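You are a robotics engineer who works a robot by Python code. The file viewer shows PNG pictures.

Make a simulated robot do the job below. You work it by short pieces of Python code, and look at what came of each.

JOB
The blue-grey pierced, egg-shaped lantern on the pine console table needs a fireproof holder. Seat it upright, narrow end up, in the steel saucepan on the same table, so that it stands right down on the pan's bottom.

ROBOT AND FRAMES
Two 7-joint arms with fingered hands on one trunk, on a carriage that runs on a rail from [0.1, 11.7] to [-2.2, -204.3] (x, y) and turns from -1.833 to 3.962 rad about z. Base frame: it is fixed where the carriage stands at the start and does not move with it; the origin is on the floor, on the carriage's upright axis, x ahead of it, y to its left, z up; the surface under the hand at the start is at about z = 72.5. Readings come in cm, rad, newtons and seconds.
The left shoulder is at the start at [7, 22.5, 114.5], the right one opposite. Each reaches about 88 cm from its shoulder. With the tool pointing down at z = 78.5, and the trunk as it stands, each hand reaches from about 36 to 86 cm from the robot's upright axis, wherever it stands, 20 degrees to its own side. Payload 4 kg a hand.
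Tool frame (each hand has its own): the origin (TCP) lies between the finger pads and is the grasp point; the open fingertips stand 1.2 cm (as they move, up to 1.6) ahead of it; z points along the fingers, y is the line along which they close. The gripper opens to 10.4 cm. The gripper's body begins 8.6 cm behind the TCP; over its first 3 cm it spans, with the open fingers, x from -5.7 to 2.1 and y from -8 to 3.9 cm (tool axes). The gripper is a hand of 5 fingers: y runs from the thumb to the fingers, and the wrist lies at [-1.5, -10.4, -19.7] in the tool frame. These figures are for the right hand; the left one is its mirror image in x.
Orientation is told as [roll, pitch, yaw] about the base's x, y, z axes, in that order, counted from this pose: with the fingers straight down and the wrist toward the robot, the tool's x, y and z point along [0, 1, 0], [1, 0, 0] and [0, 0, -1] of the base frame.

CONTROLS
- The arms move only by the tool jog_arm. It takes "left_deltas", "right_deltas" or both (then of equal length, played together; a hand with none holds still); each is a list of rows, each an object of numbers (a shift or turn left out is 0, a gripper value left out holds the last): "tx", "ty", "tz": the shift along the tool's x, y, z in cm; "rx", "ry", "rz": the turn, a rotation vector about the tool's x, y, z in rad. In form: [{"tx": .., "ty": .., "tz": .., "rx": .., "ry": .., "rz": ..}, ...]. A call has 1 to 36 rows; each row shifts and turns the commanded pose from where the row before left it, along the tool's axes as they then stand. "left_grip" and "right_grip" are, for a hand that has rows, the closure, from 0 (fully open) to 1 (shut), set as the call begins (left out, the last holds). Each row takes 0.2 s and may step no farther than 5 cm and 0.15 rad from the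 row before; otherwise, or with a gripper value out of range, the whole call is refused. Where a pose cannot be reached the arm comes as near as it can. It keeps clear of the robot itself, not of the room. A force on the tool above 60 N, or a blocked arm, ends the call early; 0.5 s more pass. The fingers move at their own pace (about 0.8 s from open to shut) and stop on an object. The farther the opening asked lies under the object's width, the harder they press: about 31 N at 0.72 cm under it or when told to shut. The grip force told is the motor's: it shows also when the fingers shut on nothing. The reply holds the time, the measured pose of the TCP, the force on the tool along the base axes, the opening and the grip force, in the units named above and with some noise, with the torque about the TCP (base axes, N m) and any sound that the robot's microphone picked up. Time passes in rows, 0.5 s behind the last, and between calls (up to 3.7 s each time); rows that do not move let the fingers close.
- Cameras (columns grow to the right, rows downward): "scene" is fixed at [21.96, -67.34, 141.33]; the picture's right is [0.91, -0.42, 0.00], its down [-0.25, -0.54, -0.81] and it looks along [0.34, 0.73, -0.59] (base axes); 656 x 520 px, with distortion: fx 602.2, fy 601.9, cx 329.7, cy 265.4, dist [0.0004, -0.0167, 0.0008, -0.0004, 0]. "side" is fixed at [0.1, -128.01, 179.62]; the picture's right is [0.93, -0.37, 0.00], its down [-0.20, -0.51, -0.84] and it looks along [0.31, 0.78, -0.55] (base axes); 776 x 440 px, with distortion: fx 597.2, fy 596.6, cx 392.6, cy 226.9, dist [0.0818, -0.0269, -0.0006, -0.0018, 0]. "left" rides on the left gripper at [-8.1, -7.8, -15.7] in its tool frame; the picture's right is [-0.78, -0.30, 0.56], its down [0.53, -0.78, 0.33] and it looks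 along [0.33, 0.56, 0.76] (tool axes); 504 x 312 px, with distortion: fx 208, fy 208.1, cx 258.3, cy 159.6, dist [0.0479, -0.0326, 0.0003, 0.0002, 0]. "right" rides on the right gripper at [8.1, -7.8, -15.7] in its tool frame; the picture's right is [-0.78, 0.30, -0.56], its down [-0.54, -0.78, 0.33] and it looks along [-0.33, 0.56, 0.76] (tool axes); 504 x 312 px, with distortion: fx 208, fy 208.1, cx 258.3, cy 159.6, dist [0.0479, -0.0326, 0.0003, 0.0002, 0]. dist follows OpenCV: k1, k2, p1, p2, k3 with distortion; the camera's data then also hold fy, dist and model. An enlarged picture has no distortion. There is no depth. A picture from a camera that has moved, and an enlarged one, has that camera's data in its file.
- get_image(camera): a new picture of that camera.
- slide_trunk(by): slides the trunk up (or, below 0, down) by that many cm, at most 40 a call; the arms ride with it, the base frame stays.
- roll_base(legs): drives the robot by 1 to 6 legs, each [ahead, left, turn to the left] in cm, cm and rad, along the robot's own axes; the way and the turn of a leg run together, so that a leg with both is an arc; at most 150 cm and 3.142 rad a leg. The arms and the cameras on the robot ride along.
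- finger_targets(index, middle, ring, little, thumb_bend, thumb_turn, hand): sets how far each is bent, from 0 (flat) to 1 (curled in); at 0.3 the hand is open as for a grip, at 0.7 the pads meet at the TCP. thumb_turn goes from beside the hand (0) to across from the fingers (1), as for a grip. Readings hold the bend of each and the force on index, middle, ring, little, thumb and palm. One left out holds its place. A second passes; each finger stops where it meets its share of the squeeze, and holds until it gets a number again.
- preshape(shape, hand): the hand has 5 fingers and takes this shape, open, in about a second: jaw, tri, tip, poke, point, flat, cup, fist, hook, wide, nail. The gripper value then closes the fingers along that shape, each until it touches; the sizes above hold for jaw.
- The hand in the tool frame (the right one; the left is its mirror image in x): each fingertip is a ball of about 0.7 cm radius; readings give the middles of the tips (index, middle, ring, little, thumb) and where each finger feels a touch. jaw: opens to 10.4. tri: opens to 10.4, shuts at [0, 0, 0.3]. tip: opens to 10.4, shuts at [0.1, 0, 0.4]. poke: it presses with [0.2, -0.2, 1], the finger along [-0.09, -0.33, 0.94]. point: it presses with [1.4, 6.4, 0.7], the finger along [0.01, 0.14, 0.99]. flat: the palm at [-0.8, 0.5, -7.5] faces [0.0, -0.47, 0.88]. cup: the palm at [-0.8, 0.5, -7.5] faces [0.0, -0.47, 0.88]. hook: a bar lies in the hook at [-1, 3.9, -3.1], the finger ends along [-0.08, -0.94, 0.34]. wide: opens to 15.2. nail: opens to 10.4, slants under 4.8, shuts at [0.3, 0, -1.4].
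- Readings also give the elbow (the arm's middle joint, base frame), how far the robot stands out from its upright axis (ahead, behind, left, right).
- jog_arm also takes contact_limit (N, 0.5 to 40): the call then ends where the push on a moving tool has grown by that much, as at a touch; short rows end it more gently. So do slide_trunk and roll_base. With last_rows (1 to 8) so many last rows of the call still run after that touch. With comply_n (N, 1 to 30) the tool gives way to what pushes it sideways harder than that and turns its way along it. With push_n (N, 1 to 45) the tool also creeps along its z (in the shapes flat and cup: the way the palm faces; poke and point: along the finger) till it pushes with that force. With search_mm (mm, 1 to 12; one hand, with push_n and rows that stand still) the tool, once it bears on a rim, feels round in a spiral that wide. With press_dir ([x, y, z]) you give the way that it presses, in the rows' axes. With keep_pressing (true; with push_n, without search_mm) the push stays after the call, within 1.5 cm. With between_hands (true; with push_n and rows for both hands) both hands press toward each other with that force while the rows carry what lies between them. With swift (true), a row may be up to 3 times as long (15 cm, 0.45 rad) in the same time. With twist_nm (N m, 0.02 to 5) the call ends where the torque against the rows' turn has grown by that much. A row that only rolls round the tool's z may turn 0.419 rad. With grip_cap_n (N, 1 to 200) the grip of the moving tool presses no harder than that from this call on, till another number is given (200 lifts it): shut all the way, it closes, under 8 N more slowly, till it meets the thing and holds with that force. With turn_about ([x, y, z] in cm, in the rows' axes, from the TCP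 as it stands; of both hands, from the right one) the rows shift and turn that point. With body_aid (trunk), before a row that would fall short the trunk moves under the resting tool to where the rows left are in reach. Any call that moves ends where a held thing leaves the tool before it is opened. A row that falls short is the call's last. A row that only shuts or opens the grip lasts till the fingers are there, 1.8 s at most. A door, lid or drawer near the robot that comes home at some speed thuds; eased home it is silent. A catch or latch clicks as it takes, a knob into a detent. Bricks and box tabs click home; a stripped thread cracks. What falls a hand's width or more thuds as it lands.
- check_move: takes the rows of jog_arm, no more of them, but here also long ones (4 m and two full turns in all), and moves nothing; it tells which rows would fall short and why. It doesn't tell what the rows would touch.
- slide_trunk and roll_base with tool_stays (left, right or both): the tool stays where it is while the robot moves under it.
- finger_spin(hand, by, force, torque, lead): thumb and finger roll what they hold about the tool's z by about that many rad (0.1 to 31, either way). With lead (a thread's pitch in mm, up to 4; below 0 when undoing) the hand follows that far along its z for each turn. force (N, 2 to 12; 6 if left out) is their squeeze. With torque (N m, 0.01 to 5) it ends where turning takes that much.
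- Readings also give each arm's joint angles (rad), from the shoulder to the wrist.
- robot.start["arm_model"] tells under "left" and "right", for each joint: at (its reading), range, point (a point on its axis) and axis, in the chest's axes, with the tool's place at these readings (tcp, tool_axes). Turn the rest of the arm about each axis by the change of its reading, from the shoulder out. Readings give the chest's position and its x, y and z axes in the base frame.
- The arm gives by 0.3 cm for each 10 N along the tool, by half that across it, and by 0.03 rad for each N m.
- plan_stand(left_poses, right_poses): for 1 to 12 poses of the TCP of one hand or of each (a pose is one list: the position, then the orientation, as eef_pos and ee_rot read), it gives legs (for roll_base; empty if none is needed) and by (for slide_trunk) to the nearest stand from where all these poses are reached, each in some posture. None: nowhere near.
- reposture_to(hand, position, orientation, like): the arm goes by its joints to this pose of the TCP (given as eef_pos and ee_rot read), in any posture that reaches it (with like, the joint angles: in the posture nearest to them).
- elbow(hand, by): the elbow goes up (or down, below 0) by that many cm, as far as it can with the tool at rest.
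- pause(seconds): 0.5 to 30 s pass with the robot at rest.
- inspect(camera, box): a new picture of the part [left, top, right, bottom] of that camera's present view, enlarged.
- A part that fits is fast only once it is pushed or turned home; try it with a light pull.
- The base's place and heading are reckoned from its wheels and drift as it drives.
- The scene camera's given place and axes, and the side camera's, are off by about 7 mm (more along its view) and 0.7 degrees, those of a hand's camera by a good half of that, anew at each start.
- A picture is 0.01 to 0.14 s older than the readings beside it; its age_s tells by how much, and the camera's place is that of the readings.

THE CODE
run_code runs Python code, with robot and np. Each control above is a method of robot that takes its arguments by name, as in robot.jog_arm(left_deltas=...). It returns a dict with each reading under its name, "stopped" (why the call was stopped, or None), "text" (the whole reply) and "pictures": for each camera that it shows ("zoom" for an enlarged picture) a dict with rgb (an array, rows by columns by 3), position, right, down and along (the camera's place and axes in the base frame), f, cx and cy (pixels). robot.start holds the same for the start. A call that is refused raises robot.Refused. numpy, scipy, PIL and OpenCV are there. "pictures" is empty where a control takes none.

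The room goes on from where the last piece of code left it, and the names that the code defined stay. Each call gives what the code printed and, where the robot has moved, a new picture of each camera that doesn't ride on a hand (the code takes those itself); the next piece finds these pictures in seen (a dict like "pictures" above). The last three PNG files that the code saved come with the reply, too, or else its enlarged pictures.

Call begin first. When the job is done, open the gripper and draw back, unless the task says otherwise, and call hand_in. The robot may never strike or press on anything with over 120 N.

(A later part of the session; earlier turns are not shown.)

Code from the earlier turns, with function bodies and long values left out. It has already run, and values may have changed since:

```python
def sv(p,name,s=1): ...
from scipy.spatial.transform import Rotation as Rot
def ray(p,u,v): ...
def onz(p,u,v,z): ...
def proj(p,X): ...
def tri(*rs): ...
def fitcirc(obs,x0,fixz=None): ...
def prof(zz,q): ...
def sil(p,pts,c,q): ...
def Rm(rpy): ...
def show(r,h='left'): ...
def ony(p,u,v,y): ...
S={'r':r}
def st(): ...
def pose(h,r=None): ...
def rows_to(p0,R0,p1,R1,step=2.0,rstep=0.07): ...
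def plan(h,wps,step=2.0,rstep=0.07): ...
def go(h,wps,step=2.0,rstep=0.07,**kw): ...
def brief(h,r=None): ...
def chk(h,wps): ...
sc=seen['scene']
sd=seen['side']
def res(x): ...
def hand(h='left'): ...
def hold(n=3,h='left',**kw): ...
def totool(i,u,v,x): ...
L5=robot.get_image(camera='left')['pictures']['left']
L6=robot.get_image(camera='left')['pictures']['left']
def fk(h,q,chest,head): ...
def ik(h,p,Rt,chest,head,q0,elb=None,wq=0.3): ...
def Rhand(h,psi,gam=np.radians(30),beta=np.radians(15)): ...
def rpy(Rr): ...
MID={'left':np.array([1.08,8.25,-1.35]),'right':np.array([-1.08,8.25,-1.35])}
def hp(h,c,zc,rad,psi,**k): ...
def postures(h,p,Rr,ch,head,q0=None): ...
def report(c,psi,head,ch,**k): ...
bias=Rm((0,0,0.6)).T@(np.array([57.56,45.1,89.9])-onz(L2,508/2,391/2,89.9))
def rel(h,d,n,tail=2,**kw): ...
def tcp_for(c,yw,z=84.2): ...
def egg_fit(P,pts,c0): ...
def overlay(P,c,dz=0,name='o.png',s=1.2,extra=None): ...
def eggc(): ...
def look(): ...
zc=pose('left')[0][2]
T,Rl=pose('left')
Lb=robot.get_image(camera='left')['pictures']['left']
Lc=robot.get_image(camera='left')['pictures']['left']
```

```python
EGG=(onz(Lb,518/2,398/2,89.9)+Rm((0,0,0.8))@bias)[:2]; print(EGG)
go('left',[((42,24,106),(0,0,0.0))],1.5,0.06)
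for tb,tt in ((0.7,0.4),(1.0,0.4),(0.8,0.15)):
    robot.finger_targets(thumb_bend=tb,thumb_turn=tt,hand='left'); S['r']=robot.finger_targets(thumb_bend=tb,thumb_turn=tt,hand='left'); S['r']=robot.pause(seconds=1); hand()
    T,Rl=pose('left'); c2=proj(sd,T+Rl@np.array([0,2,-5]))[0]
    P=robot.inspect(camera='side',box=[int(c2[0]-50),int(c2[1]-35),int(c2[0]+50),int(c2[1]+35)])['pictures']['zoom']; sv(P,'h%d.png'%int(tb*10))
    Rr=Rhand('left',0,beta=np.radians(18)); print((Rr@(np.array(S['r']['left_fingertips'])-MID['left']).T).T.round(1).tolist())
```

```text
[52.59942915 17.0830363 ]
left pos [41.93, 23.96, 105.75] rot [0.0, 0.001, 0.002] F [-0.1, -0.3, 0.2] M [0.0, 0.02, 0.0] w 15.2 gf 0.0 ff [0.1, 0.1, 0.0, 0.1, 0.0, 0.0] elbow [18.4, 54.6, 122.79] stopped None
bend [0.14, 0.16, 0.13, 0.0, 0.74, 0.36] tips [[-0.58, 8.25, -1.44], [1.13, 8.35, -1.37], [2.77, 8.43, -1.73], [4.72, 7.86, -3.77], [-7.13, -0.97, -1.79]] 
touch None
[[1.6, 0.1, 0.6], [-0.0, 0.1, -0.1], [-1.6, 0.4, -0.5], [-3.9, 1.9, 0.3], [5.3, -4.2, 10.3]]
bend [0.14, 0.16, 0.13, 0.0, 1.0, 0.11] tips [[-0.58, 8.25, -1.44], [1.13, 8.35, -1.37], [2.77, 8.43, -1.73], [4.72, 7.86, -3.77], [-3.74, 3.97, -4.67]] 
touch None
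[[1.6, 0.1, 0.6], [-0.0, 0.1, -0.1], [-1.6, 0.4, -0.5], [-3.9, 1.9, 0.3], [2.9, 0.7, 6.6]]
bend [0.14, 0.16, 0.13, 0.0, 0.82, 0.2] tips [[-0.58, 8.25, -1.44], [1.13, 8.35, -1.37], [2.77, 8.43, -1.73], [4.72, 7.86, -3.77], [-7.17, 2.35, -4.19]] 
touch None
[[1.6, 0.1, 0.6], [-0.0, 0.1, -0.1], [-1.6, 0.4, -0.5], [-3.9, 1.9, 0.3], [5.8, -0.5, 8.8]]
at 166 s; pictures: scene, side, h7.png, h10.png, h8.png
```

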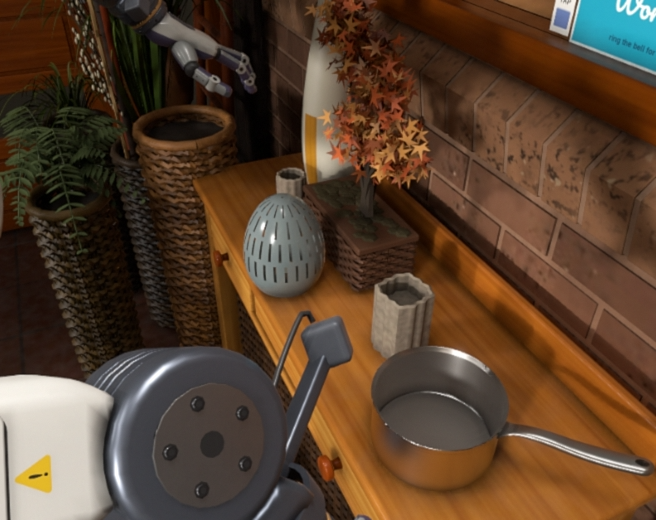

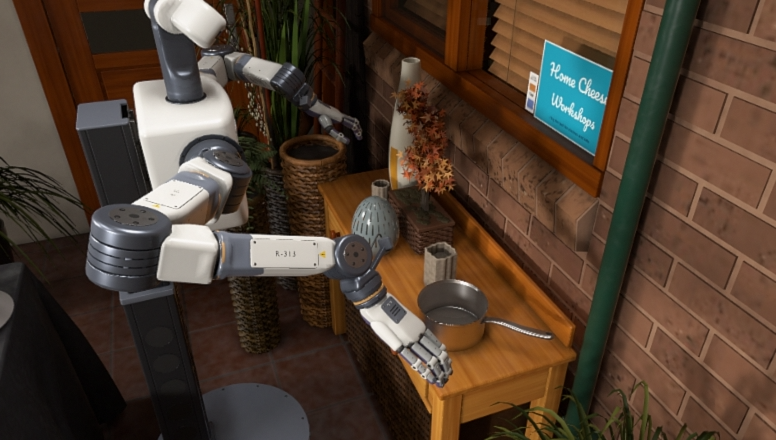

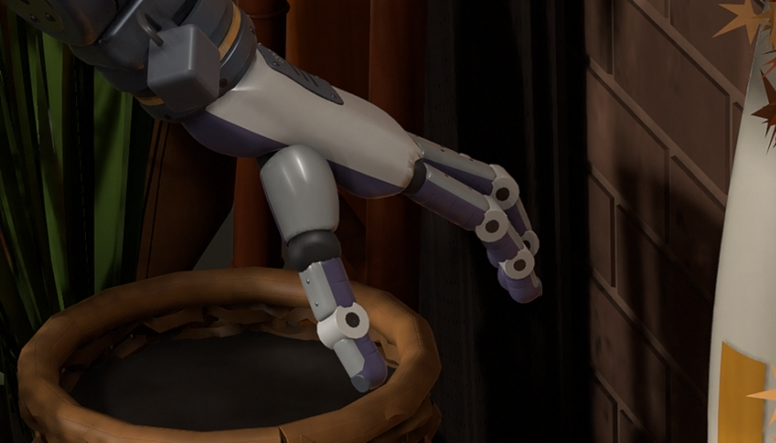

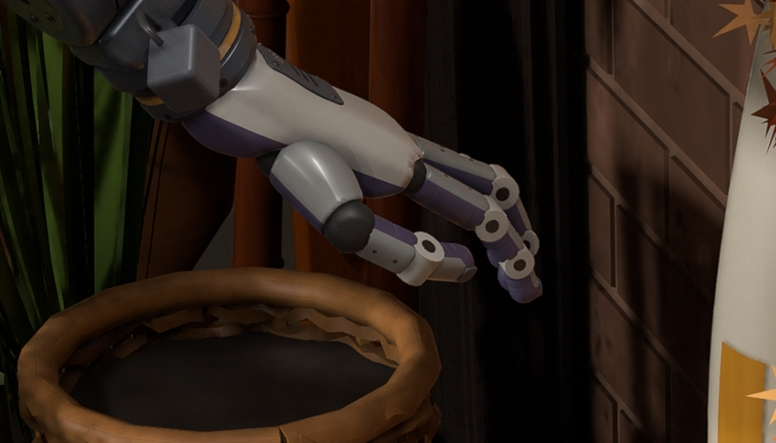

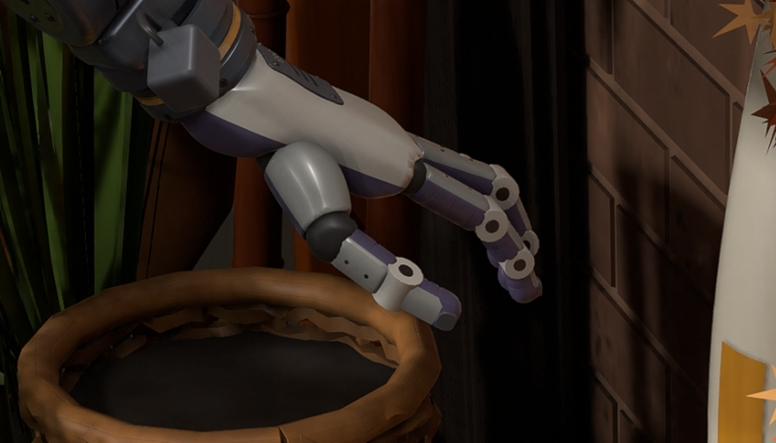

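```python
BETA=np.radians(15)
for h in ('left','right'):
    for k in range(2): S['r']=robot.finger_targets(index=0.105,ring=0.11,thumb_bend=1.0,thumb_turn=0.4,hand=h)
S['r']=robot.pause(seconds=1.5)
for h in ('left','right'):
    hand(h); Rr=Rhand(h,0,beta=BETA); print((Rr@(np.array(S['r'][h+'_fingertips'])-MID[h]).T).T.round(2).tolist())
go('left',[((42,14,106),(0,0,0.0))],2,0.06)
S['r']=robot.roll_base(legs=[[0,11.6,0]]); print(S['r']['text'])
```

```text
bend [0.1, 0.16, 0.11, 0.0, 1.0, 0.11] tips [[-1.0, 8.49, -1.28], [1.13, 8.35, -1.37], [3.07, 8.46, -1.35], [4.72, 7.86, -3.77], [-3.71, 4.08, -4.73]] 
touch None
[[2.07, 0.06, 0.3], [-0.03, 0.07, -0.09], [-1.88, 0.11, -0.69], [-3.92, 1.9, 0.55], [3.25, 0.84, 6.36]]
bend [0.09, 0.16, 0.11, 0.0, 1.0, 0.13] tips [[1.0, 8.61, -1.25], [-1.05, 8.34, -1.27], [-3.04, 8.59, -1.1], [-4.77, 7.66, -3.76], [3.68, 4.04, -4.43]] 
touch None
[[2.1, -0.09, 0.19], [0.06, 0.02, -0.11], [-1.78, 0.05, -0.91], [-4.01, -1.79, 0.7], [3.26, -0.56, 6.24]]
left pos [41.97, 14.04, 106.03] rot [-0.001, 0.0, 0.004] F [-0.6, 0.1, -0.6] M [0.0, -0.03, -0.02] w 4.79 gf 0.0 ff [0.0, 0.0, 0.1, 0.0, 0.1, 0.0] elbow [30.08, 47.21, 121.83] stopped None
time_s: 175.5
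left_eef_pos: [42.14, 25.53, 106.0]
left_ee_rot: [-0.007, -0.004, 0.001]
left_ft_force: [-0.3, -0.5, 0.6]
left_moment: [0.02, -0.03, -0.01]
left_gripper_width: 4.78
left_gripper_force: 0.0
left_shape: fingers
left_bend: [0.1, 0.16, 0.11, 0.0, 1.0, 0.11]
left_finger forces: [0.0, 0.1, 0.0, 0.0, 0.1, 0.1]
left_fingertips: [[-1.0, 8.49, -1.28], [1.13, 8.35, -1.37], [3.07, 8.46, -1.35], [4.72, 7.86, -3.77], [-3.71, 4.08, -4.73]]
left_joint angles: [1.431, 0.881, -1.379, 2.477, 0.93, -1.674, 1.517]
left_elbow: [30.0, 59.08, 121.54]
right_eef_pos: [30.29, -46.63, 102.1]
right_ee_rot: [0.001, 0.006, -0.899]
right_ft_force: [0.0, -0.1, 0.0]
right_moment: [0.0, 0.03, 0.0]
right_gripper_width: 4.74
right_gripper_force: 0.1
right_shape: fingers
right_bend: [0.09, 0.16, 0.11, 0.0, 1.0, 0.12]
right_finger forces: [0.0, 0.0, 0.1, 0.0, 0.0, 0.1]
right_fingertips: [[1.0, 8.61, -1.25], [-1.05, 8.34, -1.27], [-3.04, 8.59, -1.1], [-4.77, 7.66, -3.76], [3.68, 4.04, -4.43]]
right_joint angles: [1.1, 2.14, -1.407, 2.236, 0.96, -0.965, 1.319]
right_elbow: [-7.31, -40.43, 132.39]
trunk travel left (down, up): [-74.1, 19.9]
robot x, y, heading: [0.38, 11.82, -0.005]
stands out: [51.6, 22.8, 54.2, 238.0]
chest position: [0.24, 11.57, 124.6]
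chest axes: [[1.0, 0.0, 0.0001], [0.0, 1.0, 0.001], [-0.0001, -0.001, 1.0]]
at 176 s; pictures: scene, side
```

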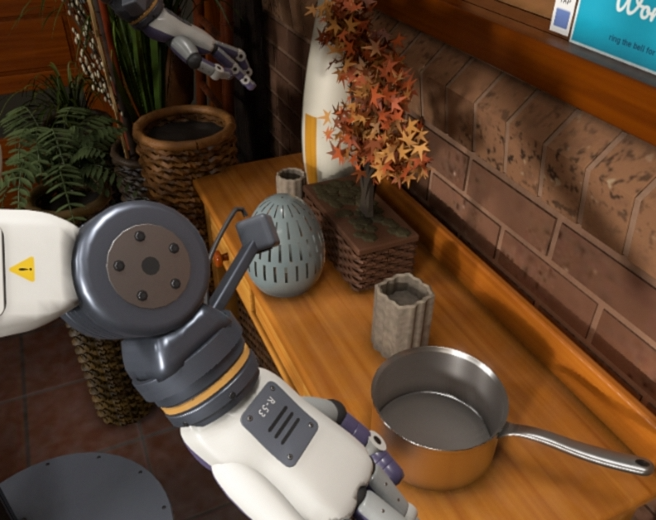

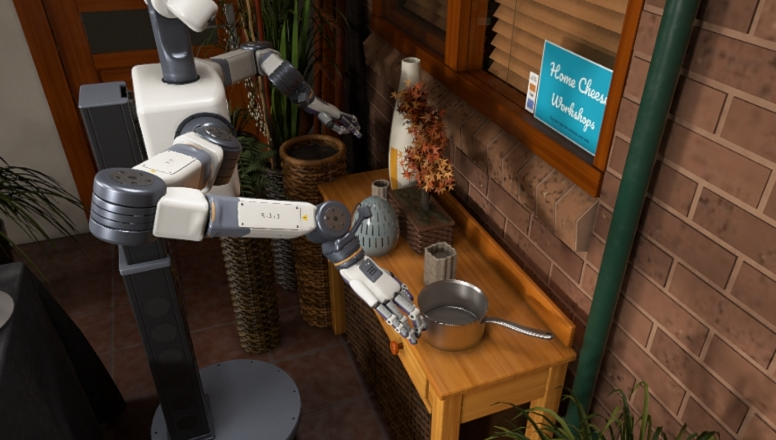

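```python
BETA=np.radians(10)
for h in ('left','right'): S['r']=robot.finger_targets(index=0.13,ring=0.115,hand=h)
for h in ('left','right'):
    Rr=Rhand(h,0,beta=BETA); print((Rr@(np.array(S['r'][h+'_fingertips'])-MID[h]).T).T.round(2).tolist())
def W(h,c,zc,rad,psi=0):
    p,Rr=hp(h,c,zc,rad,psi,beta=BETA); return (p,rpy(Rr))
wl=[W('left',(47,19),96,14)]; wr=[((44,-28,104),(0.3,0,-0.4)),W('right',(47,15),96,14)]
print(wl,wr)
chk('left',wl+[W('left',EGG,81.5,7.6)]); chk('right',wr+[W('right',EGG,81.5,7.6)])
for h in ('left','right'):
    p,Rr=hp(h,EGG,81.5,7.6,0,beta=BETA)
    for o in postures(h,p,Rr,np.array([0.24,11.57,124.6]),0): print(h,o)
```

```text
[[1.92, -0.37, 0.23], [-0.04, 0.07, -0.08], [-1.93, 0.11, -0.52], [-3.85, 1.9, 0.89], [3.8, 0.84, 6.05]]
[[1.95, 0.36, 0.23], [0.05, 0.02, -0.11], [-1.86, 0.05, -0.75], [-3.93, -1.79, 1.05], [3.79, -0.56, 5.93]]
[(array([ 46.94013909,  27.7058657 , 102.55896019]), array([-0.33903719,  1.02145484,  1.27863558]))] [((44, -28, 104), (0.3, 0, -0.4)), (array([ 46.94013909,   6.2941343 , 102.55896019]), array([ 0.33903719,  1.02145484, -1.27863558]))]
every row is in reach
left fingertips at the last pose, as now bent (base frame): [[54.5, 24.3, 81.7], [52.6, 24.7, 81.4], [50.6, 24.8, 80.9], [48.7, 26.6, 82.4], [56.5, 25.5, 87.5]]
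every row is in reach
right fingertips at the last pose, as now bent (base frame): [[54.6, 9.8, 81.7], [52.6, 9.5, 81.4], [50.8, 9.4, 80.8], [48.7, 7.6, 82.5], [56.4, 8.8, 87.5]]
left (0.0, array([ 0.34, -0.4 ,  0.28,  1.78, -0.04, -1.93,  1.34]), array([19., 21., 95.]))
left (0.0, array([ 0.33, -0.4 ,  0.28,  1.79, -0.04, -1.93,  1.34]), array([19., 21., 95.]))
left (0.13, array([ 0.29, -0.1 ,  0.  ,  1.79,  0.32, -1.88,  1.68]), array([19., 31., 93.]))
left (0.3, array([ 0.34,  0.24, -0.3 ,  1.79,  0.67, -1.71,  2.01]), array([20., 41., 94.]))
left (0.51, array([ 0.47,  0.5 , -0.6 ,  1.79,  0.9 , -1.49,  2.22]), array([23., 49., 98.]))
left (0.64, array([ 0.66,  0.66, -0.9 ,  1.79,  1.06, -1.29,  2.36]), array([ 25.,  54., 103.]))
left (0.55, array([ 0.87,  0.76, -1.2 ,  1.79,  1.17, -1.12,  2.45]), array([ 28.,  56., 108.]))
left (0.48, array([ 1.1 ,  0.79, -1.5 ,  1.79,  1.27, -0.95,  2.52]), array([ 30.,  57., 113.]))
left (0.43, array([ 1.32,  0.78, -1.8 ,  1.79,  1.36, -0.79,  2.58]), array([ 32.,  57., 118.]))
right (0.0, array([ 0.28, -0.4 , -0.04,  1.7 ,  0.01, -1.8 ,  1.65]), array([18.,  2., 95.]))
right (0.0, array([ 0.28, -0.4 , -0.04,  1.7 ,  0.01, -1.8 ,  1.65]), array([18.,  2., 95.]))
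right (0.0, array([ 0.28, -0.4 , -0.05,  1.7 ,  0.01, -1.8 ,  1.66]), array([18.,  2., 95.]))
right (0.26, array([ 0.33, -0.12, -0.3 ,  1.7 ,  0.32, -1.75,  1.96]), array([20., -6., 93.]))
right (0.41, array([ 0.47,  0.16, -0.6 ,  1.7 ,  0.62, -1.6 ,  2.26]), array([ 24., -15.,  95.]))
right (0.53, array([ 0.65,  0.36, -0.9 ,  1.7 ,  0.84, -1.41,  2.47]), array([ 28., -21., 100.]))
right (0.38, array([ 0.87,  0.47, -1.2 ,  1.7 ,  1.  , -1.22,  2.62]), array([ 31., -25., 105.]))
right (0.27, array([ 1.1 ,  0.51, -1.5 ,  1.7 ,  1.13, -1.03,  2.73]), array([ 34., -26., 111.]))
right (0.17, array([ 1.32,  0.5 , -1.8 ,  1.7 ,  1.25, -0.83,  2.83]), array([ 37., -25., 117.]))
at 178 s; pictures: scene, side
```

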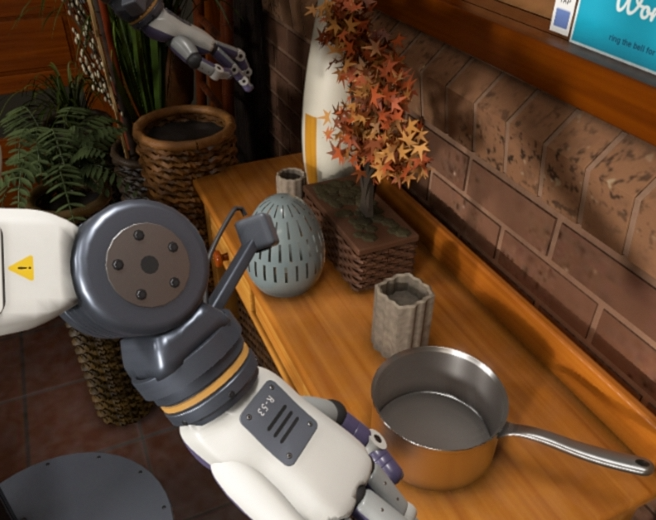

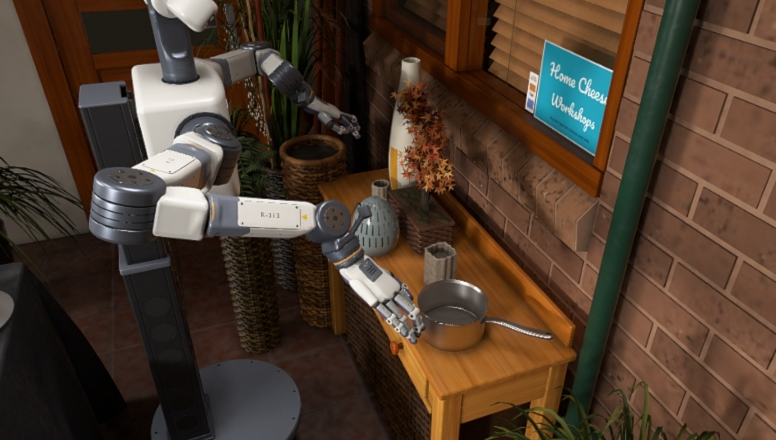

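```python
A=robot.inspect(camera='scene',box=[40,0,240,200])['pictures']['zoom']; sv(A,'a.png',1.5)
B=robot.inspect(camera='side',box=[200,0,380,190])['pictures']['zoom']; sv(B,'b.png',1.5)
print('grey pot',tri(ray(sc,127,158),ray(sd,274,170)))
print('planter',tri(ray(sc,184,128),ray(sd,313,149)))
```

```text
grey pot (array([32.28768519, 69.23774246, 77.84424796]), [0.29, 0.29])
planter (array([46.36488245, 66.56920568, 84.41355323]), [0.34, 0.34])
at 178 s; pictures: a.png, b.png
```

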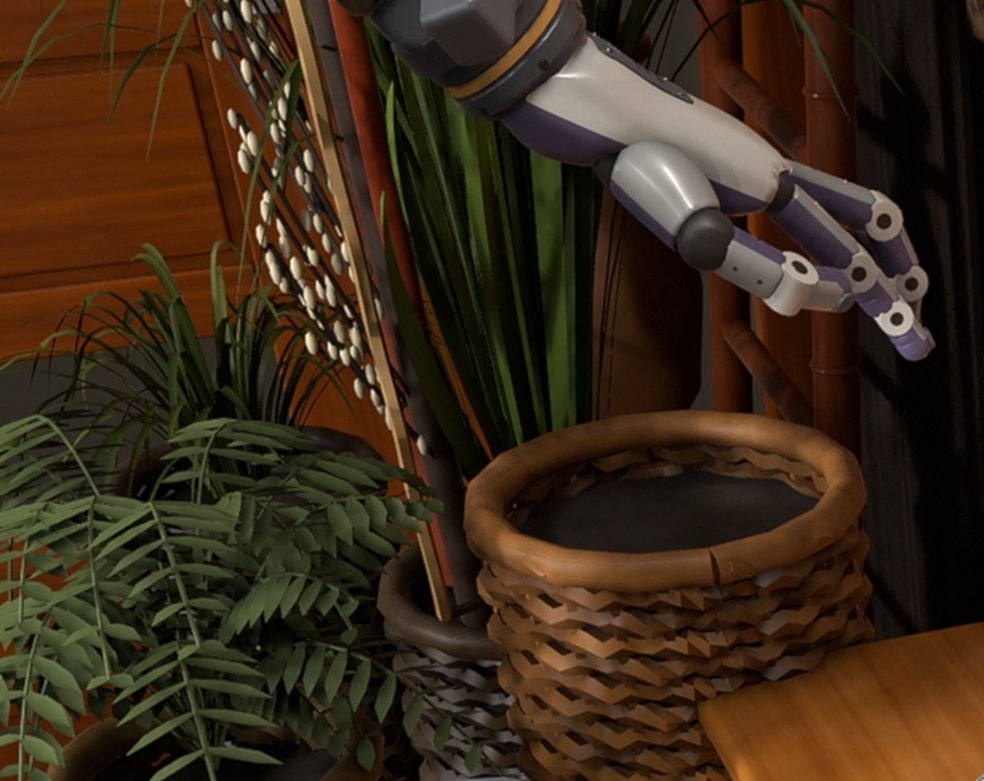

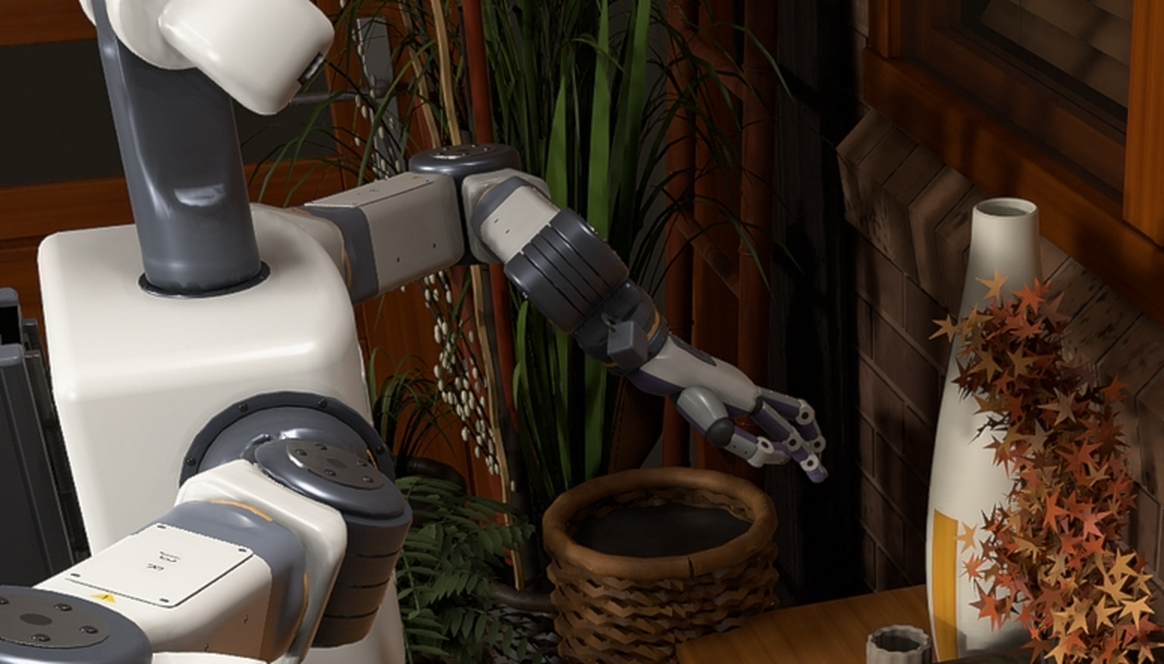

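```python
go('left',[((45,21,104),(0,0,0.0))],2,0.06)
S['r']=robot.elbow(hand='left',by=-14); brief('left'); print(S['r']['left_joint angles'])
p0,R0_=pose('left'); p1,R1=hp('left',(48,16),95,12,0,beta=BETA)
rv=Rot.from_matrix(R0_.T@R1).as_rotvec()
for f in (0.33,0.66,1.0):
    go('left',[(p0+(p1-p0)*f,rpy(R0_@Rot.from_rotvec(rv*f).as_matrix()))],2,0.07)
    if S['r']['left_elbow'][1]>60 or S['r']['stopped']: break
print(S['r']['left_joint angles'])
```

```text
left pos [42.77, 23.55, 105.24] rot [-0.001, -0.012, 0.015] F [-0.4, -0.5, -0.4] M [0.03, 0.02, 0.01] w 4.71 gf 0.1 ff [0.0, 0.0, 0.1, 0.0, 0.0, 0.0] elbow [31.97, 56.99, 120.55] stopped stopped in row 3 (left hand): the arm was blocked (forearm on something outside); the commanded pose is now the measured one
left pos [43.2, 23.44, 105.46] rot [-0.004, -0.017, 0.021] F [0.7, -0.5, 0.1] M [-0.02, 0.03, 0.01] w 4.7 gf 0.0 ff [0.1, 0.0, 0.0, 0.0, 0.1, 0.0] elbow [31.99, 56.83, 120.15] stopped stopped (left hand): the arm was blocked (forearm on something outside); the commanded pose is now the measured one
[1.381, 0.792, -1.37, 2.4, 0.867, -1.7, 1.52]
left pos [44.07, 23.18, 104.66] rot [-0.114, 0.081, 0.179] F [-0.5, -0.5, 0.1] M [0.0, 0.01, -0.01] w 4.7 gf 0.1 ff [0.1, 0.0, 0.1, 0.0, 0.1, 0.0] elbow [31.38, 57.4, 119.23] stopped stopped in row 6 (left hand): the arm was blocked (forearm on something outside); the commanded pose is now the measured one
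[1.333, 0.803, -1.312, 2.34, 0.941, -1.686, 1.648]
at 181 s; hardest press of base, trunk or arm so far: 63 N; pictures: scene, side
```

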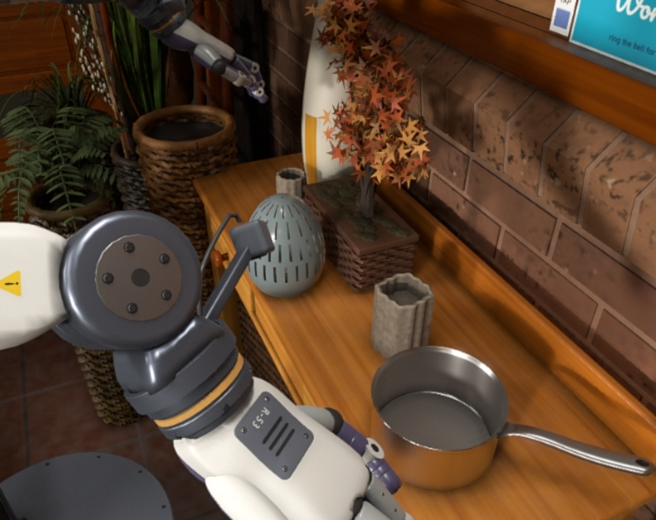

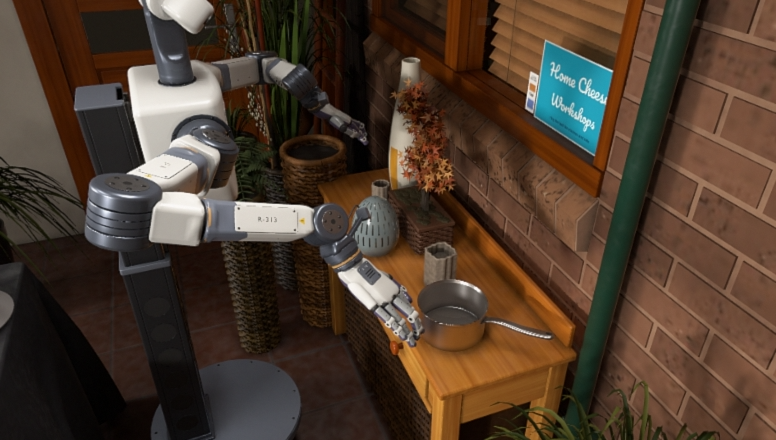

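```python
print(S['r']['text'])
A=robot.inspect(camera='scene',box=[0,0,260,230])['pictures']['zoom']; sv(A,'a.png',1.5)
B=robot.inspect(camera='side',box=[190,0,380,170])['pictures']['zoom']; sv(B,'b.png',1.5)
```

```text
time_s: 181.5
left_eef_pos: [44.07, 23.18, 104.66]
left_ee_rot: [-0.114, 0.081, 0.179]
left_ft_force: [-0.5, -0.5, 0.1]
left_moment: [0.0, 0.01, -0.01]
left_gripper_width: 4.7
left_gripper_force: 0.1
left_shape: fingers
left_bend: [0.13, 0.16, 0.11, 0.0, 0.99, 0.12]
left_finger forces: [0.1, 0.0, 0.1, 0.0, 0.1, 0.0]
left_fingertips: [[-0.88, 8.17, -1.01], [1.13, 8.35, -1.37], [3.07, 8.46, -1.35], [4.72, 7.86, -3.77], [-3.71, 4.08, -4.73]]
left_joint angles: [1.333, 0.803, -1.312, 2.34, 0.941, -1.686, 1.648]
left_elbow: [31.38, 57.4, 119.23]
right_eef_pos: [29.97, -46.92, 102.02]
right_ee_rot: [0.009, 0.006, -0.897]
right_ft_force: [0.2, 0.2, -0.2]
right_moment: [0.01, -0.03, -0.01]
right_gripper_width: 4.62
right_gripper_force: 0.2
right_shape: fingers
right_bend: [0.13, 0.16, 0.11, 0.0, 1.0, 0.13]
right_finger forces: [0.1, 0.0, 0.1, 0.0, 0.0, 0.0]
right_fingertips: [[0.88, 8.17, -0.98], [-1.05, 8.34, -1.27], [-3.04, 8.59, -1.1], [-4.77, 7.66, -3.76], [3.68, 4.04, -4.43]]
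right_joint angles: [1.1, 2.142, -1.401, 2.236, 0.967, -0.969, 1.314]
right_elbow: [-7.32, -40.53, 132.22]
left joints allow a turn about the tool's z of: [4.363, -1.396]
the left forearm leant on something, up to 48 N
trunk travel left (down, up): [-74.0, 20.0]
robot x, y, heading: [0.37, 11.87, -0.002]
stands out: [53.5, 22.8, 51.9, 238.1]
chest position: [-0.67, 11.05, 124.55]
chest axes: [[1.0, 0.0029, 0.0067], [-0.0029, 1.0, 0.007], [-0.0067, -0.007, 1.0]]
hardest press of base, trunk or arm so far: 63 N
stops so far: 3
stopped in row 6 (left hand): the arm was blocked (forearm on something outside); the commanded pose is now the measured one
at 181 s; hardest press of base, trunk or arm so far: 63 N; pictures: a.png, b.png
```

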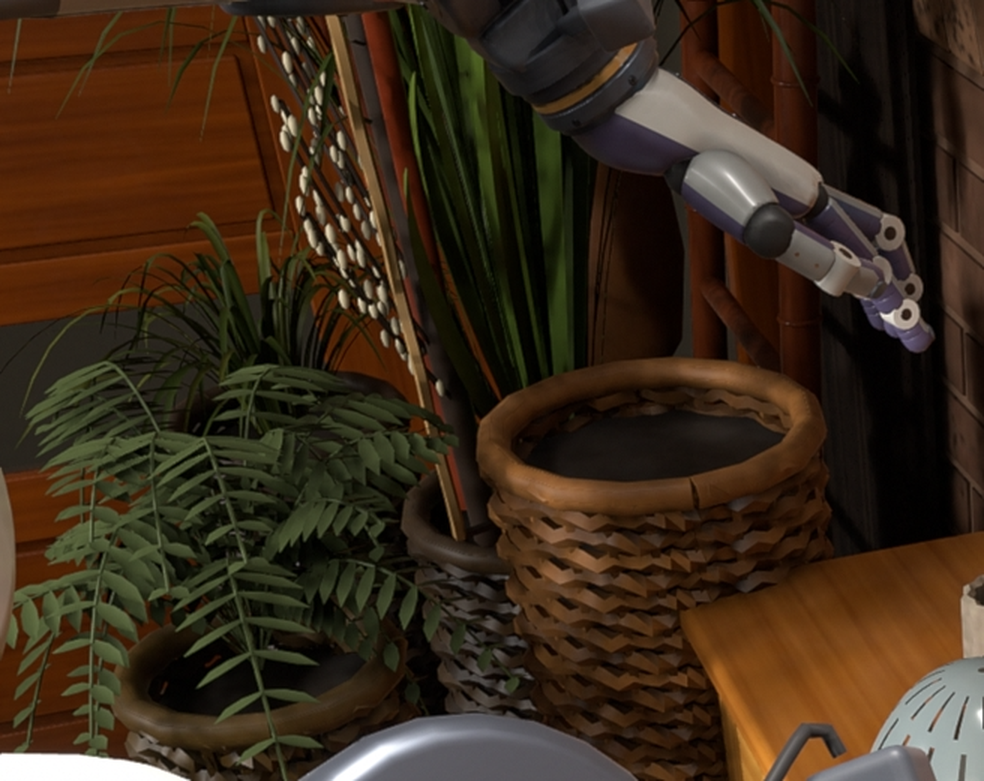

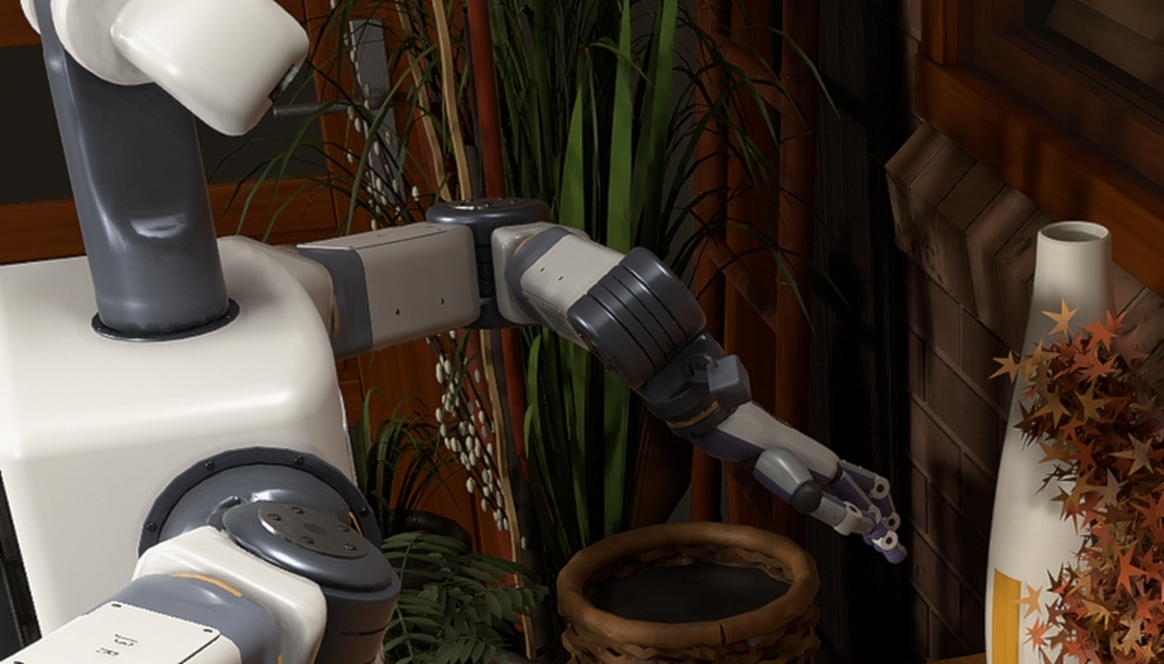

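```python
S['r']=robot.roll_base(legs=[[0,-12,0]]); print(S['r']['text'])
A=robot.inspect(camera='scene',box=[0,0,260,230])['pictures']['zoom']; sv(A,'a.png',1.5)
```

```text
time_s: 183.4
left_eef_pos: [44.52, 12.06, 104.44]
left_ee_rot: [-0.12, 0.089, 0.179]
left_ft_force: [-0.4, 0.1, -1.5]
left_moment: [-0.04, 0.02, -0.02]
left_gripper_width: 4.71
left_gripper_force: 0.1
left_shape: fingers
left_bend: [0.13, 0.16, 0.11, 0.0, 1.0, 0.11]
left_finger forces: [0.0, 0.0, 0.1, 0.0, 0.0, 0.1]
left_fingertips: [[-0.88, 8.17, -1.01], [1.13, 8.35, -1.37], [3.07, 8.46, -1.35], [4.72, 7.86, -3.77], [-3.71, 4.08, -4.73]]
left_joint angles: [1.333, 0.803, -1.312, 2.34, 0.941, -1.686, 1.648]
left_elbow: [31.39, 45.31, 119.14]
right_eef_pos: [30.39, -58.12, 102.15]
right_ee_rot: [0.0, 0.003, -0.894]
right_ft_force: [-0.2, 0.4, -0.4]
right_moment: [0.0, 0.03, 0.02]
right_gripper_width: 4.62
right_gripper_force: 0.1
right_shape: fingers
right_bend: [0.13, 0.16, 0.11, 0.0, 0.99, 0.13]
right_finger forces: [0.0, 0.0, 0.0, 0.0, 0.0, 0.1]
right_fingertips: [[0.88, 8.17, -0.98], [-1.05, 8.34, -1.27], [-3.04, 8.59, -1.1], [-4.77, 7.66, -3.76], [3.68, 4.04, -4.43]]
right_joint angles: [1.1, 2.142, -1.401, 2.236, 0.965, -0.969, 1.316]
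right_elbow: [-7.62, -52.13, 132.41]
the left forearm leant on something, up to 38 N
trunk travel left (down, up): [-74.0, 20.0]
robot x, y, heading: [0.1, -0.02, -0.003]
stands out: [54.1, 22.8, 52.8, 226.3]
chest position: [0.01, -0.06, 124.52]
chest axes: [[1.0, 0.0024, 0.0004], [-0.0024, 1.0, -0.0007], [-0.0004, 0.0007, 1.0]]
hardest press of base, trunk or arm so far: 63 N
stops so far: 3
at 183 s; hardest press of base, trunk or arm so far: 63 N; pictures: scene, side, a.png
```

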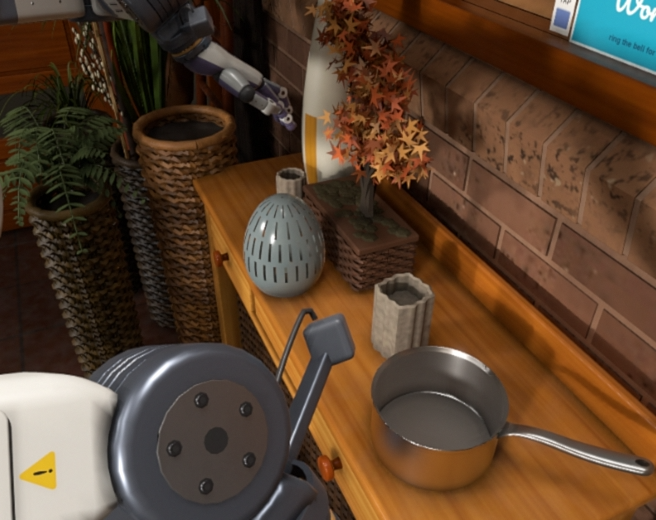

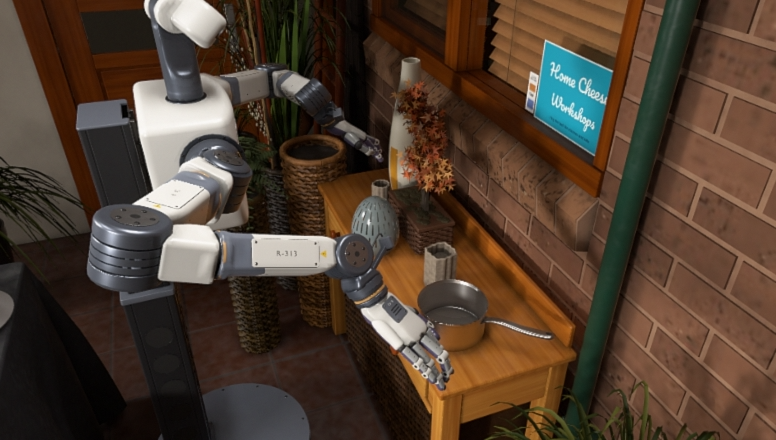

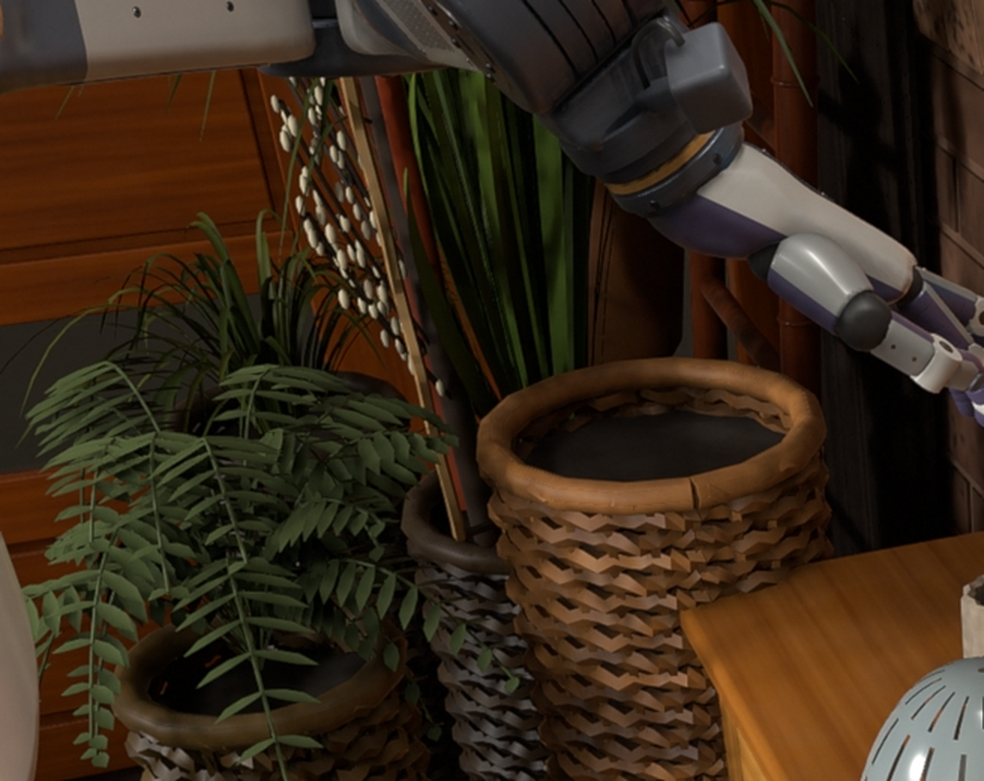

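```python
class Stop(Exception): pass
def go(h,wps,step=2.0,rstep=0.07,allow=False,**kw):
    rows=plan(h,wps,step,rstep)
    for i in range(0,len(rows),36):
        r=robot.jog_arm(**{h+'_deltas':rows[i:i+36]},**kw); S['r']=r
        if r['stopped']: break
    brief(h)
    if r['stopped'] and not allow: raise Stop(r['stopped'])
    return r
for by,head,psi in [(0,0.2,0.0),(3,0.15,0.0),(3,0.25,0.05),(0,0.3,0.1)]:
    print('---',by,head,psi)
    for h in ('left','right'):
        p,Rr=hp(h,EGG,81.5,7.6,psi,beta=BETA)
        for o in postures(h,p,Rr,np.array([0.0,by,124.6]),head):
            if o[0]>0.2: print(h,o)
```

```text
--- 0 0.2 0.0
left (0.28, array([ 0.48,  0.24, -0.3 ,  1.57,  0.75, -1.73,  1.76]), array([18., 34., 96.]))
left (0.48, array([ 0.59,  0.46, -0.6 ,  1.57,  1.01, -1.53,  1.92]), array([ 18.,  41., 100.]))
left (0.67, array([ 0.75,  0.61, -0.9 ,  1.57,  1.2 , -1.33,  2.02]), array([ 19.,  45., 104.]))
left (0.85, array([ 0.94,  0.69, -1.2 ,  1.57,  1.36, -1.16,  2.08]), array([ 20.,  48., 109.]))
left (0.9, array([ 1.15,  0.73, -1.5 ,  1.57,  1.5 , -0.99,  2.1 ]), array([ 22.,  49., 114.]))
left (0.77, array([ 1.35,  0.72, -1.8 ,  1.57,  1.66, -0.83,  2.1 ]), array([ 24.,  49., 118.]))
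right (0.22, array([ 0.32, -0.19, -0.3 ,  1.68,  0.19, -1.69,  2.12]), array([ 22., -11.,  94.]))
right (0.43, array([ 0.46,  0.1 , -0.6 ,  1.68,  0.49, -1.58,  2.44]), array([ 28., -20.,  95.]))
right (0.33, array([ 0.65,  0.3 , -0.9 ,  1.68,  0.72, -1.41,  2.68]), array([ 34., -25.,  99.]))
--- 3 0.15 0.0
left (0.28, array([ 0.44,  0.24, -0.3 ,  1.64,  0.74, -1.72,  1.82]), array([18., 36., 95.]))
left (0.49, array([ 0.56,  0.47, -0.6 ,  1.64,  0.99, -1.52,  2.  ]), array([19., 43., 99.]))
left (0.69, array([ 0.73,  0.63, -0.9 ,  1.64,  1.17, -1.32,  2.11]), array([ 20.,  48., 104.]))
left (0.83, array([ 0.92,  0.72, -1.2 ,  1.64,  1.31, -1.14,  2.17]), array([ 22.,  50., 109.]))
left (0.79, array([ 1.13,  0.75, -1.5 ,  1.64,  1.44, -0.97,  2.21]), array([ 24.,  51., 114.]))
left (0.77, array([ 1.34,  0.74, -1.8 ,  1.64,  1.58, -0.81,  2.22]), array([ 26.,  51., 118.]))
right (0.23, array([ 0.32, -0.17, -0.3 ,  1.69,  0.22, -1.71,  2.08]), array([ 22., -10.,  93.]))
right (0.42, array([ 0.46,  0.12, -0.6 ,  1.69,  0.53, -1.58,  2.4 ]), array([ 27., -19.,  95.]))
right (0.37, array([ 0.65,  0.32, -0.9 ,  1.69,  0.75, -1.41,  2.63]), array([ 32., -24.,  99.]))
--- 3 0.25 0.05
left (0.26, array([ 0.47,  0.08, -0.3 ,  1.57,  0.61, -1.75,  1.78]), array([17., 33., 95.]))
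left (0.44, array([ 0.58,  0.32, -0.6 ,  1.57,  0.89, -1.56,  1.98]), array([18., 41., 98.]))
left (0.64, array([ 0.75,  0.48, -0.9 ,  1.57,  1.1 , -1.37,  2.11]), array([ 19.,  46., 103.]))
left (0.81, array([ 0.94,  0.57, -1.2 ,  1.57,  1.26, -1.18,  2.19]), array([ 21.,  49., 108.]))
left (0.76, array([ 1.14,  0.61, -1.5 ,  1.57,  1.42, -1.  ,  2.24]), array([ 22.,  50., 113.]))
left (0.75, array([ 1.35,  0.6 , -1.8 ,  1.57,  1.58, -0.82,  2.25]), array([ 24.,  51., 118.]))
right (0.3, array([ 0.32, -0.01, -0.3 ,  1.77,  0.36, -1.71,  2.15]), array([ 24., -13.,  93.]))
right (0.46, array([ 0.45,  0.28, -0.6 ,  1.77,  0.63, -1.55,  2.45]), array([ 30., -21.,  96.]))
right (0.35, array([ 0.64,  0.47, -0.9 ,  1.77,  0.82, -1.37,  2.65]), array([ 35., -26., 101.]))
--- 0 0.3 0.1
left (0.27, array([ 0.49,  0.08, -0.3 ,  1.53,  0.61, -1.74,  1.77]), array([16., 31., 96.]))
left (0.45, array([ 0.6 ,  0.31, -0.6 ,  1.53,  0.89, -1.56,  1.96]), array([16., 38., 99.]))
left (0.64, array([ 0.76,  0.47, -0.9 ,  1.53,  1.1 , -1.36,  2.09]), array([ 17.,  44., 103.]))
left (0.83, array([ 0.95,  0.56, -1.2 ,  1.53,  1.28, -1.18,  2.17]), array([ 19.,  47., 108.]))
left (0.79, array([ 1.15,  0.6 , -1.5 ,  1.53,  1.44, -1.  ,  2.21]), array([ 20.,  48., 113.]))
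left (0.77, array([ 1.35,  0.59, -1.8 ,  1.54,  1.61, -0.82,  2.22]), array([ 22.,  48., 118.]))
right (0.31, array([ 0.34, -0.01, -0.3 ,  1.73,  0.36, -1.7 ,  2.15]), array([ 26., -15.,  93.]))
right (0.46, array([ 0.47,  0.27, -0.6 ,  1.73,  0.64, -1.54,  2.44]), array([ 31., -22.,  96.]))
right (0.36, array([ 0.66,  0.45, -0.9 ,  1.73,  0.83, -1.36,  2.64]), array([ 37., -26., 101.]))
right (0.22, array([ 0.87,  0.56, -1.2 ,  1.73,  0.97, -1.18,  2.79]), array([ 40., -28., 106.]))
at 183 s; hardest press of base, trunk or arm so far: 63 N; pictures: none, as the robot has not moved
```

```python
S['r']=robot.roll_base(legs=[[0,0,0.2]]); print(S['r']['stopped'],S['r']['robot x, y, heading']); brief('left')
if S['r']['stopped']: raise Stop()
S['r']=robot.elbow(hand='left',by=-10); brief('left'); print(S['r']['left_joint angles'])
if S['r']['stopped']: raise Stop()
p0,R0_=pose('left'); p1,R1=hp('left',(47,16),95,12,0,beta=BETA)
rv=Rot.from_matrix(R0_.T@R1).as_rotvec()
for f in (0.25,0.5,0.75,1.0):
    go('left',[(p0+(p1-p0)*f,rpy(R0_@Rot.from_rotvec(rv*f).as_matrix()))],2,0.07)
    e=S['r']['left_elbow']
    if e[1]>54 or (e[0]>26 and e[1]>50): break
print(S['r']['left_joint angles'])
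```

```text
None [-0.22, -0.21, 0.2]
left pos [41.3, 20.35, 104.3] rot [-0.12, 0.089, 0.378] F [-0.1, 0.5, 0.3] M [0.02, 0.03, 0.01] w 4.71 gf 0.1 ff [0.1, 0.1, 0.0, 0.0, 0.0, 0.0] elbow [21.9, 50.74, 118.88] stopped None
left pos [41.19, 20.52, 104.26] rot [-0.12, 0.089, 0.378] F [-0.2, 0.5, -0.2] M [-0.04, -0.01, 0.05] w 4.71 gf 0.1 ff [0.0, 0.0, 0.0, 0.0, 0.1, 0.0] elbow [21.19, 47.02, 109.42] stopped None
[0.951, 0.658, -0.892, 2.34, 0.766, -1.941, 1.419]
left pos [42.69, 20.99, 103.54] rot [-0.247, 0.298, 0.593] F [-1.0, -0.5, -0.1] M [0.0, 0.01, -0.01] w 4.71 gf 0.1 ff [0.0, 0.1, 0.1, 0.1, 0.0, 0.1] elbow [20.64, 48.98, 111.07] stopped None
left pos [44.06, 21.77, 103.03] rot [-0.348, 0.535, 0.79] F [1.0, -0.1, -0.2] M [-0.01, 0.03, 0.02] w 4.71 gf 0.1 ff [0.1, 0.2, 0.1, 0.0, 0.0, 0.0] elbow [19.1, 49.8, 110.99] stopped None
left pos [45.46, 22.18, 102.24] rot [-0.37, 0.774, 1.012] F [0.4, -0.8, 0.1] M [0.0, 0.03, 0.02] w 4.71 gf 0.1 ff [0.0, 0.1, 0.0, 0.0, 0.1, 0.0] elbow [18.0, 49.68, 109.6] stopped None
left pos [47.0, 22.56, 101.48] rot [-0.355, 1.022, 1.27] F [0.3, -0.1, 0.9] M [0.02, 0.0, 0.01] w 4.7 gf 0.0 ff [0.0, 0.1, 0.1, 0.0, 0.0, 0.0] elbow [16.22, 49.56, 107.69] stopped None
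[0.784, 0.773, -0.67, 1.906, 1.361, -1.604, 2.178]
at 192 s; hardest press of base, trunk or arm so far: 63 N; pictures: scene, side
```

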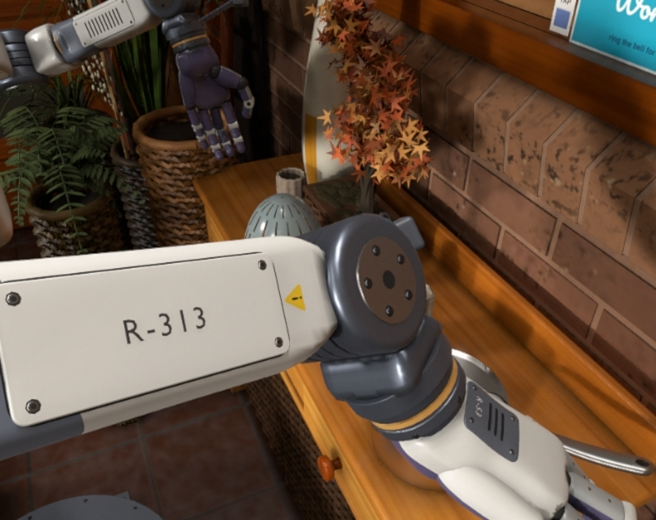

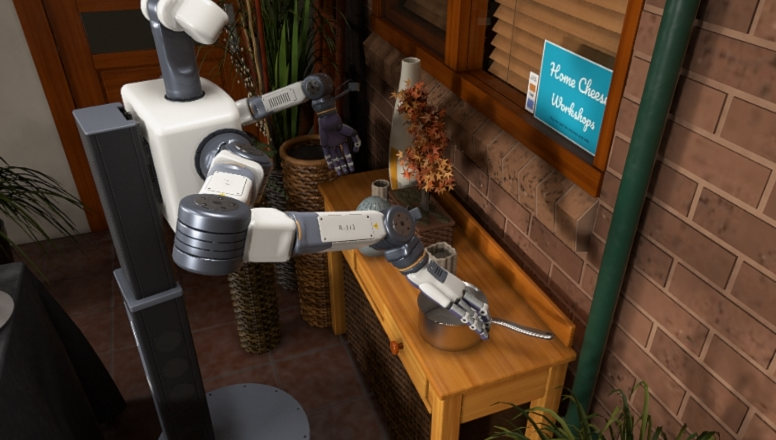

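```python
p0,R0_=pose('right'); p1,R1=hp('right',(47,15),95,14,0,beta=BETA)
rv=Rot.from_matrix(R0_.T@R1).as_rotvec()
wps=[(p0+(p1-p0)*f+np.array([3*np.sin(np.pi*f),0,0]),rpy(R0_@Rot.from_rotvec(rv*f).as_matrix())) for f in (0.25,0.5,0.75,1.0)]
t=robot.check_move(right_deltas=plan('right',wps,4.5,0.14))['text']; print(t)
if 'fall short' not in t:
    for w_ in wps:
        go('right',[w_],2.5,0.07); print(S['r']['right_joint angles'])
```

```text
every row is in reach
right fingertips at the last pose, as now bent (base frame): [[49.1, 1.3, 95.1], [47.1, 1.0, 94.8], [45.3, 0.9, 94.2], [43.2, -0.9, 96.0], [50.9, 0.4, 100.9]]
right pos [44.89, -36.85, 101.97] rot [0.129, 0.239, -0.859] F [0.2, -1.0, -0.4] M [-0.02, -0.02, -0.03] w 4.62 gf 0.0 ff [0.0, 0.1, 0.0, 0.0, 0.0, 0.0] elbow [13.36, -54.6, 127.83] stopped None
[1.103, 1.803, -1.216, 2.311, 1.157, -1.342, 1.724]
right pos [46.92, -22.05, 101.94] rot [0.231, 0.486, -0.991] F [-0.3, 0.0, 0.3] M [-0.01, -0.01, 0.05] w 4.62 gf 0.0 ff [0.0, 0.0, 0.1, 0.1, 0.0, 0.1] elbow [24.58, -51.93, 122.27] stopped None
[1.117, 1.419, -1.127, 2.299, 1.281, -1.525, 2.183]
right pos [47.72, -8.2, 101.72] rot [0.305, 0.757, -1.133] F [0.5, -0.6, -0.3] M [-0.01, -0.02, 0.03] w 4.62 gf 0.0 ff [0.0, 0.1, 0.0, 0.0, 0.0, 0.1] elbow [33.07, -45.97, 118.07] stopped None
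[1.154, 1.086, -1.169, 2.244, 1.309, -1.489, 2.641]
right pos [46.89, 6.42, 101.55] rot [0.343, 1.02, -1.28] F [-0.3, -0.5, 1.0] M [-0.01, -0.05, 0.01] w 4.62 gf 0.1 ff [0.1, 0.0, 0.1, 0.0, 0.0, 0.1] elbow [37.97, -35.29, 109.29] stopped None
[0.941, 0.661, -1.009, 2.162, 1.093, -1.525, 3.011]
at 199 s; hardest press of base, trunk or arm so far: 63 N; pictures: scene, side
```

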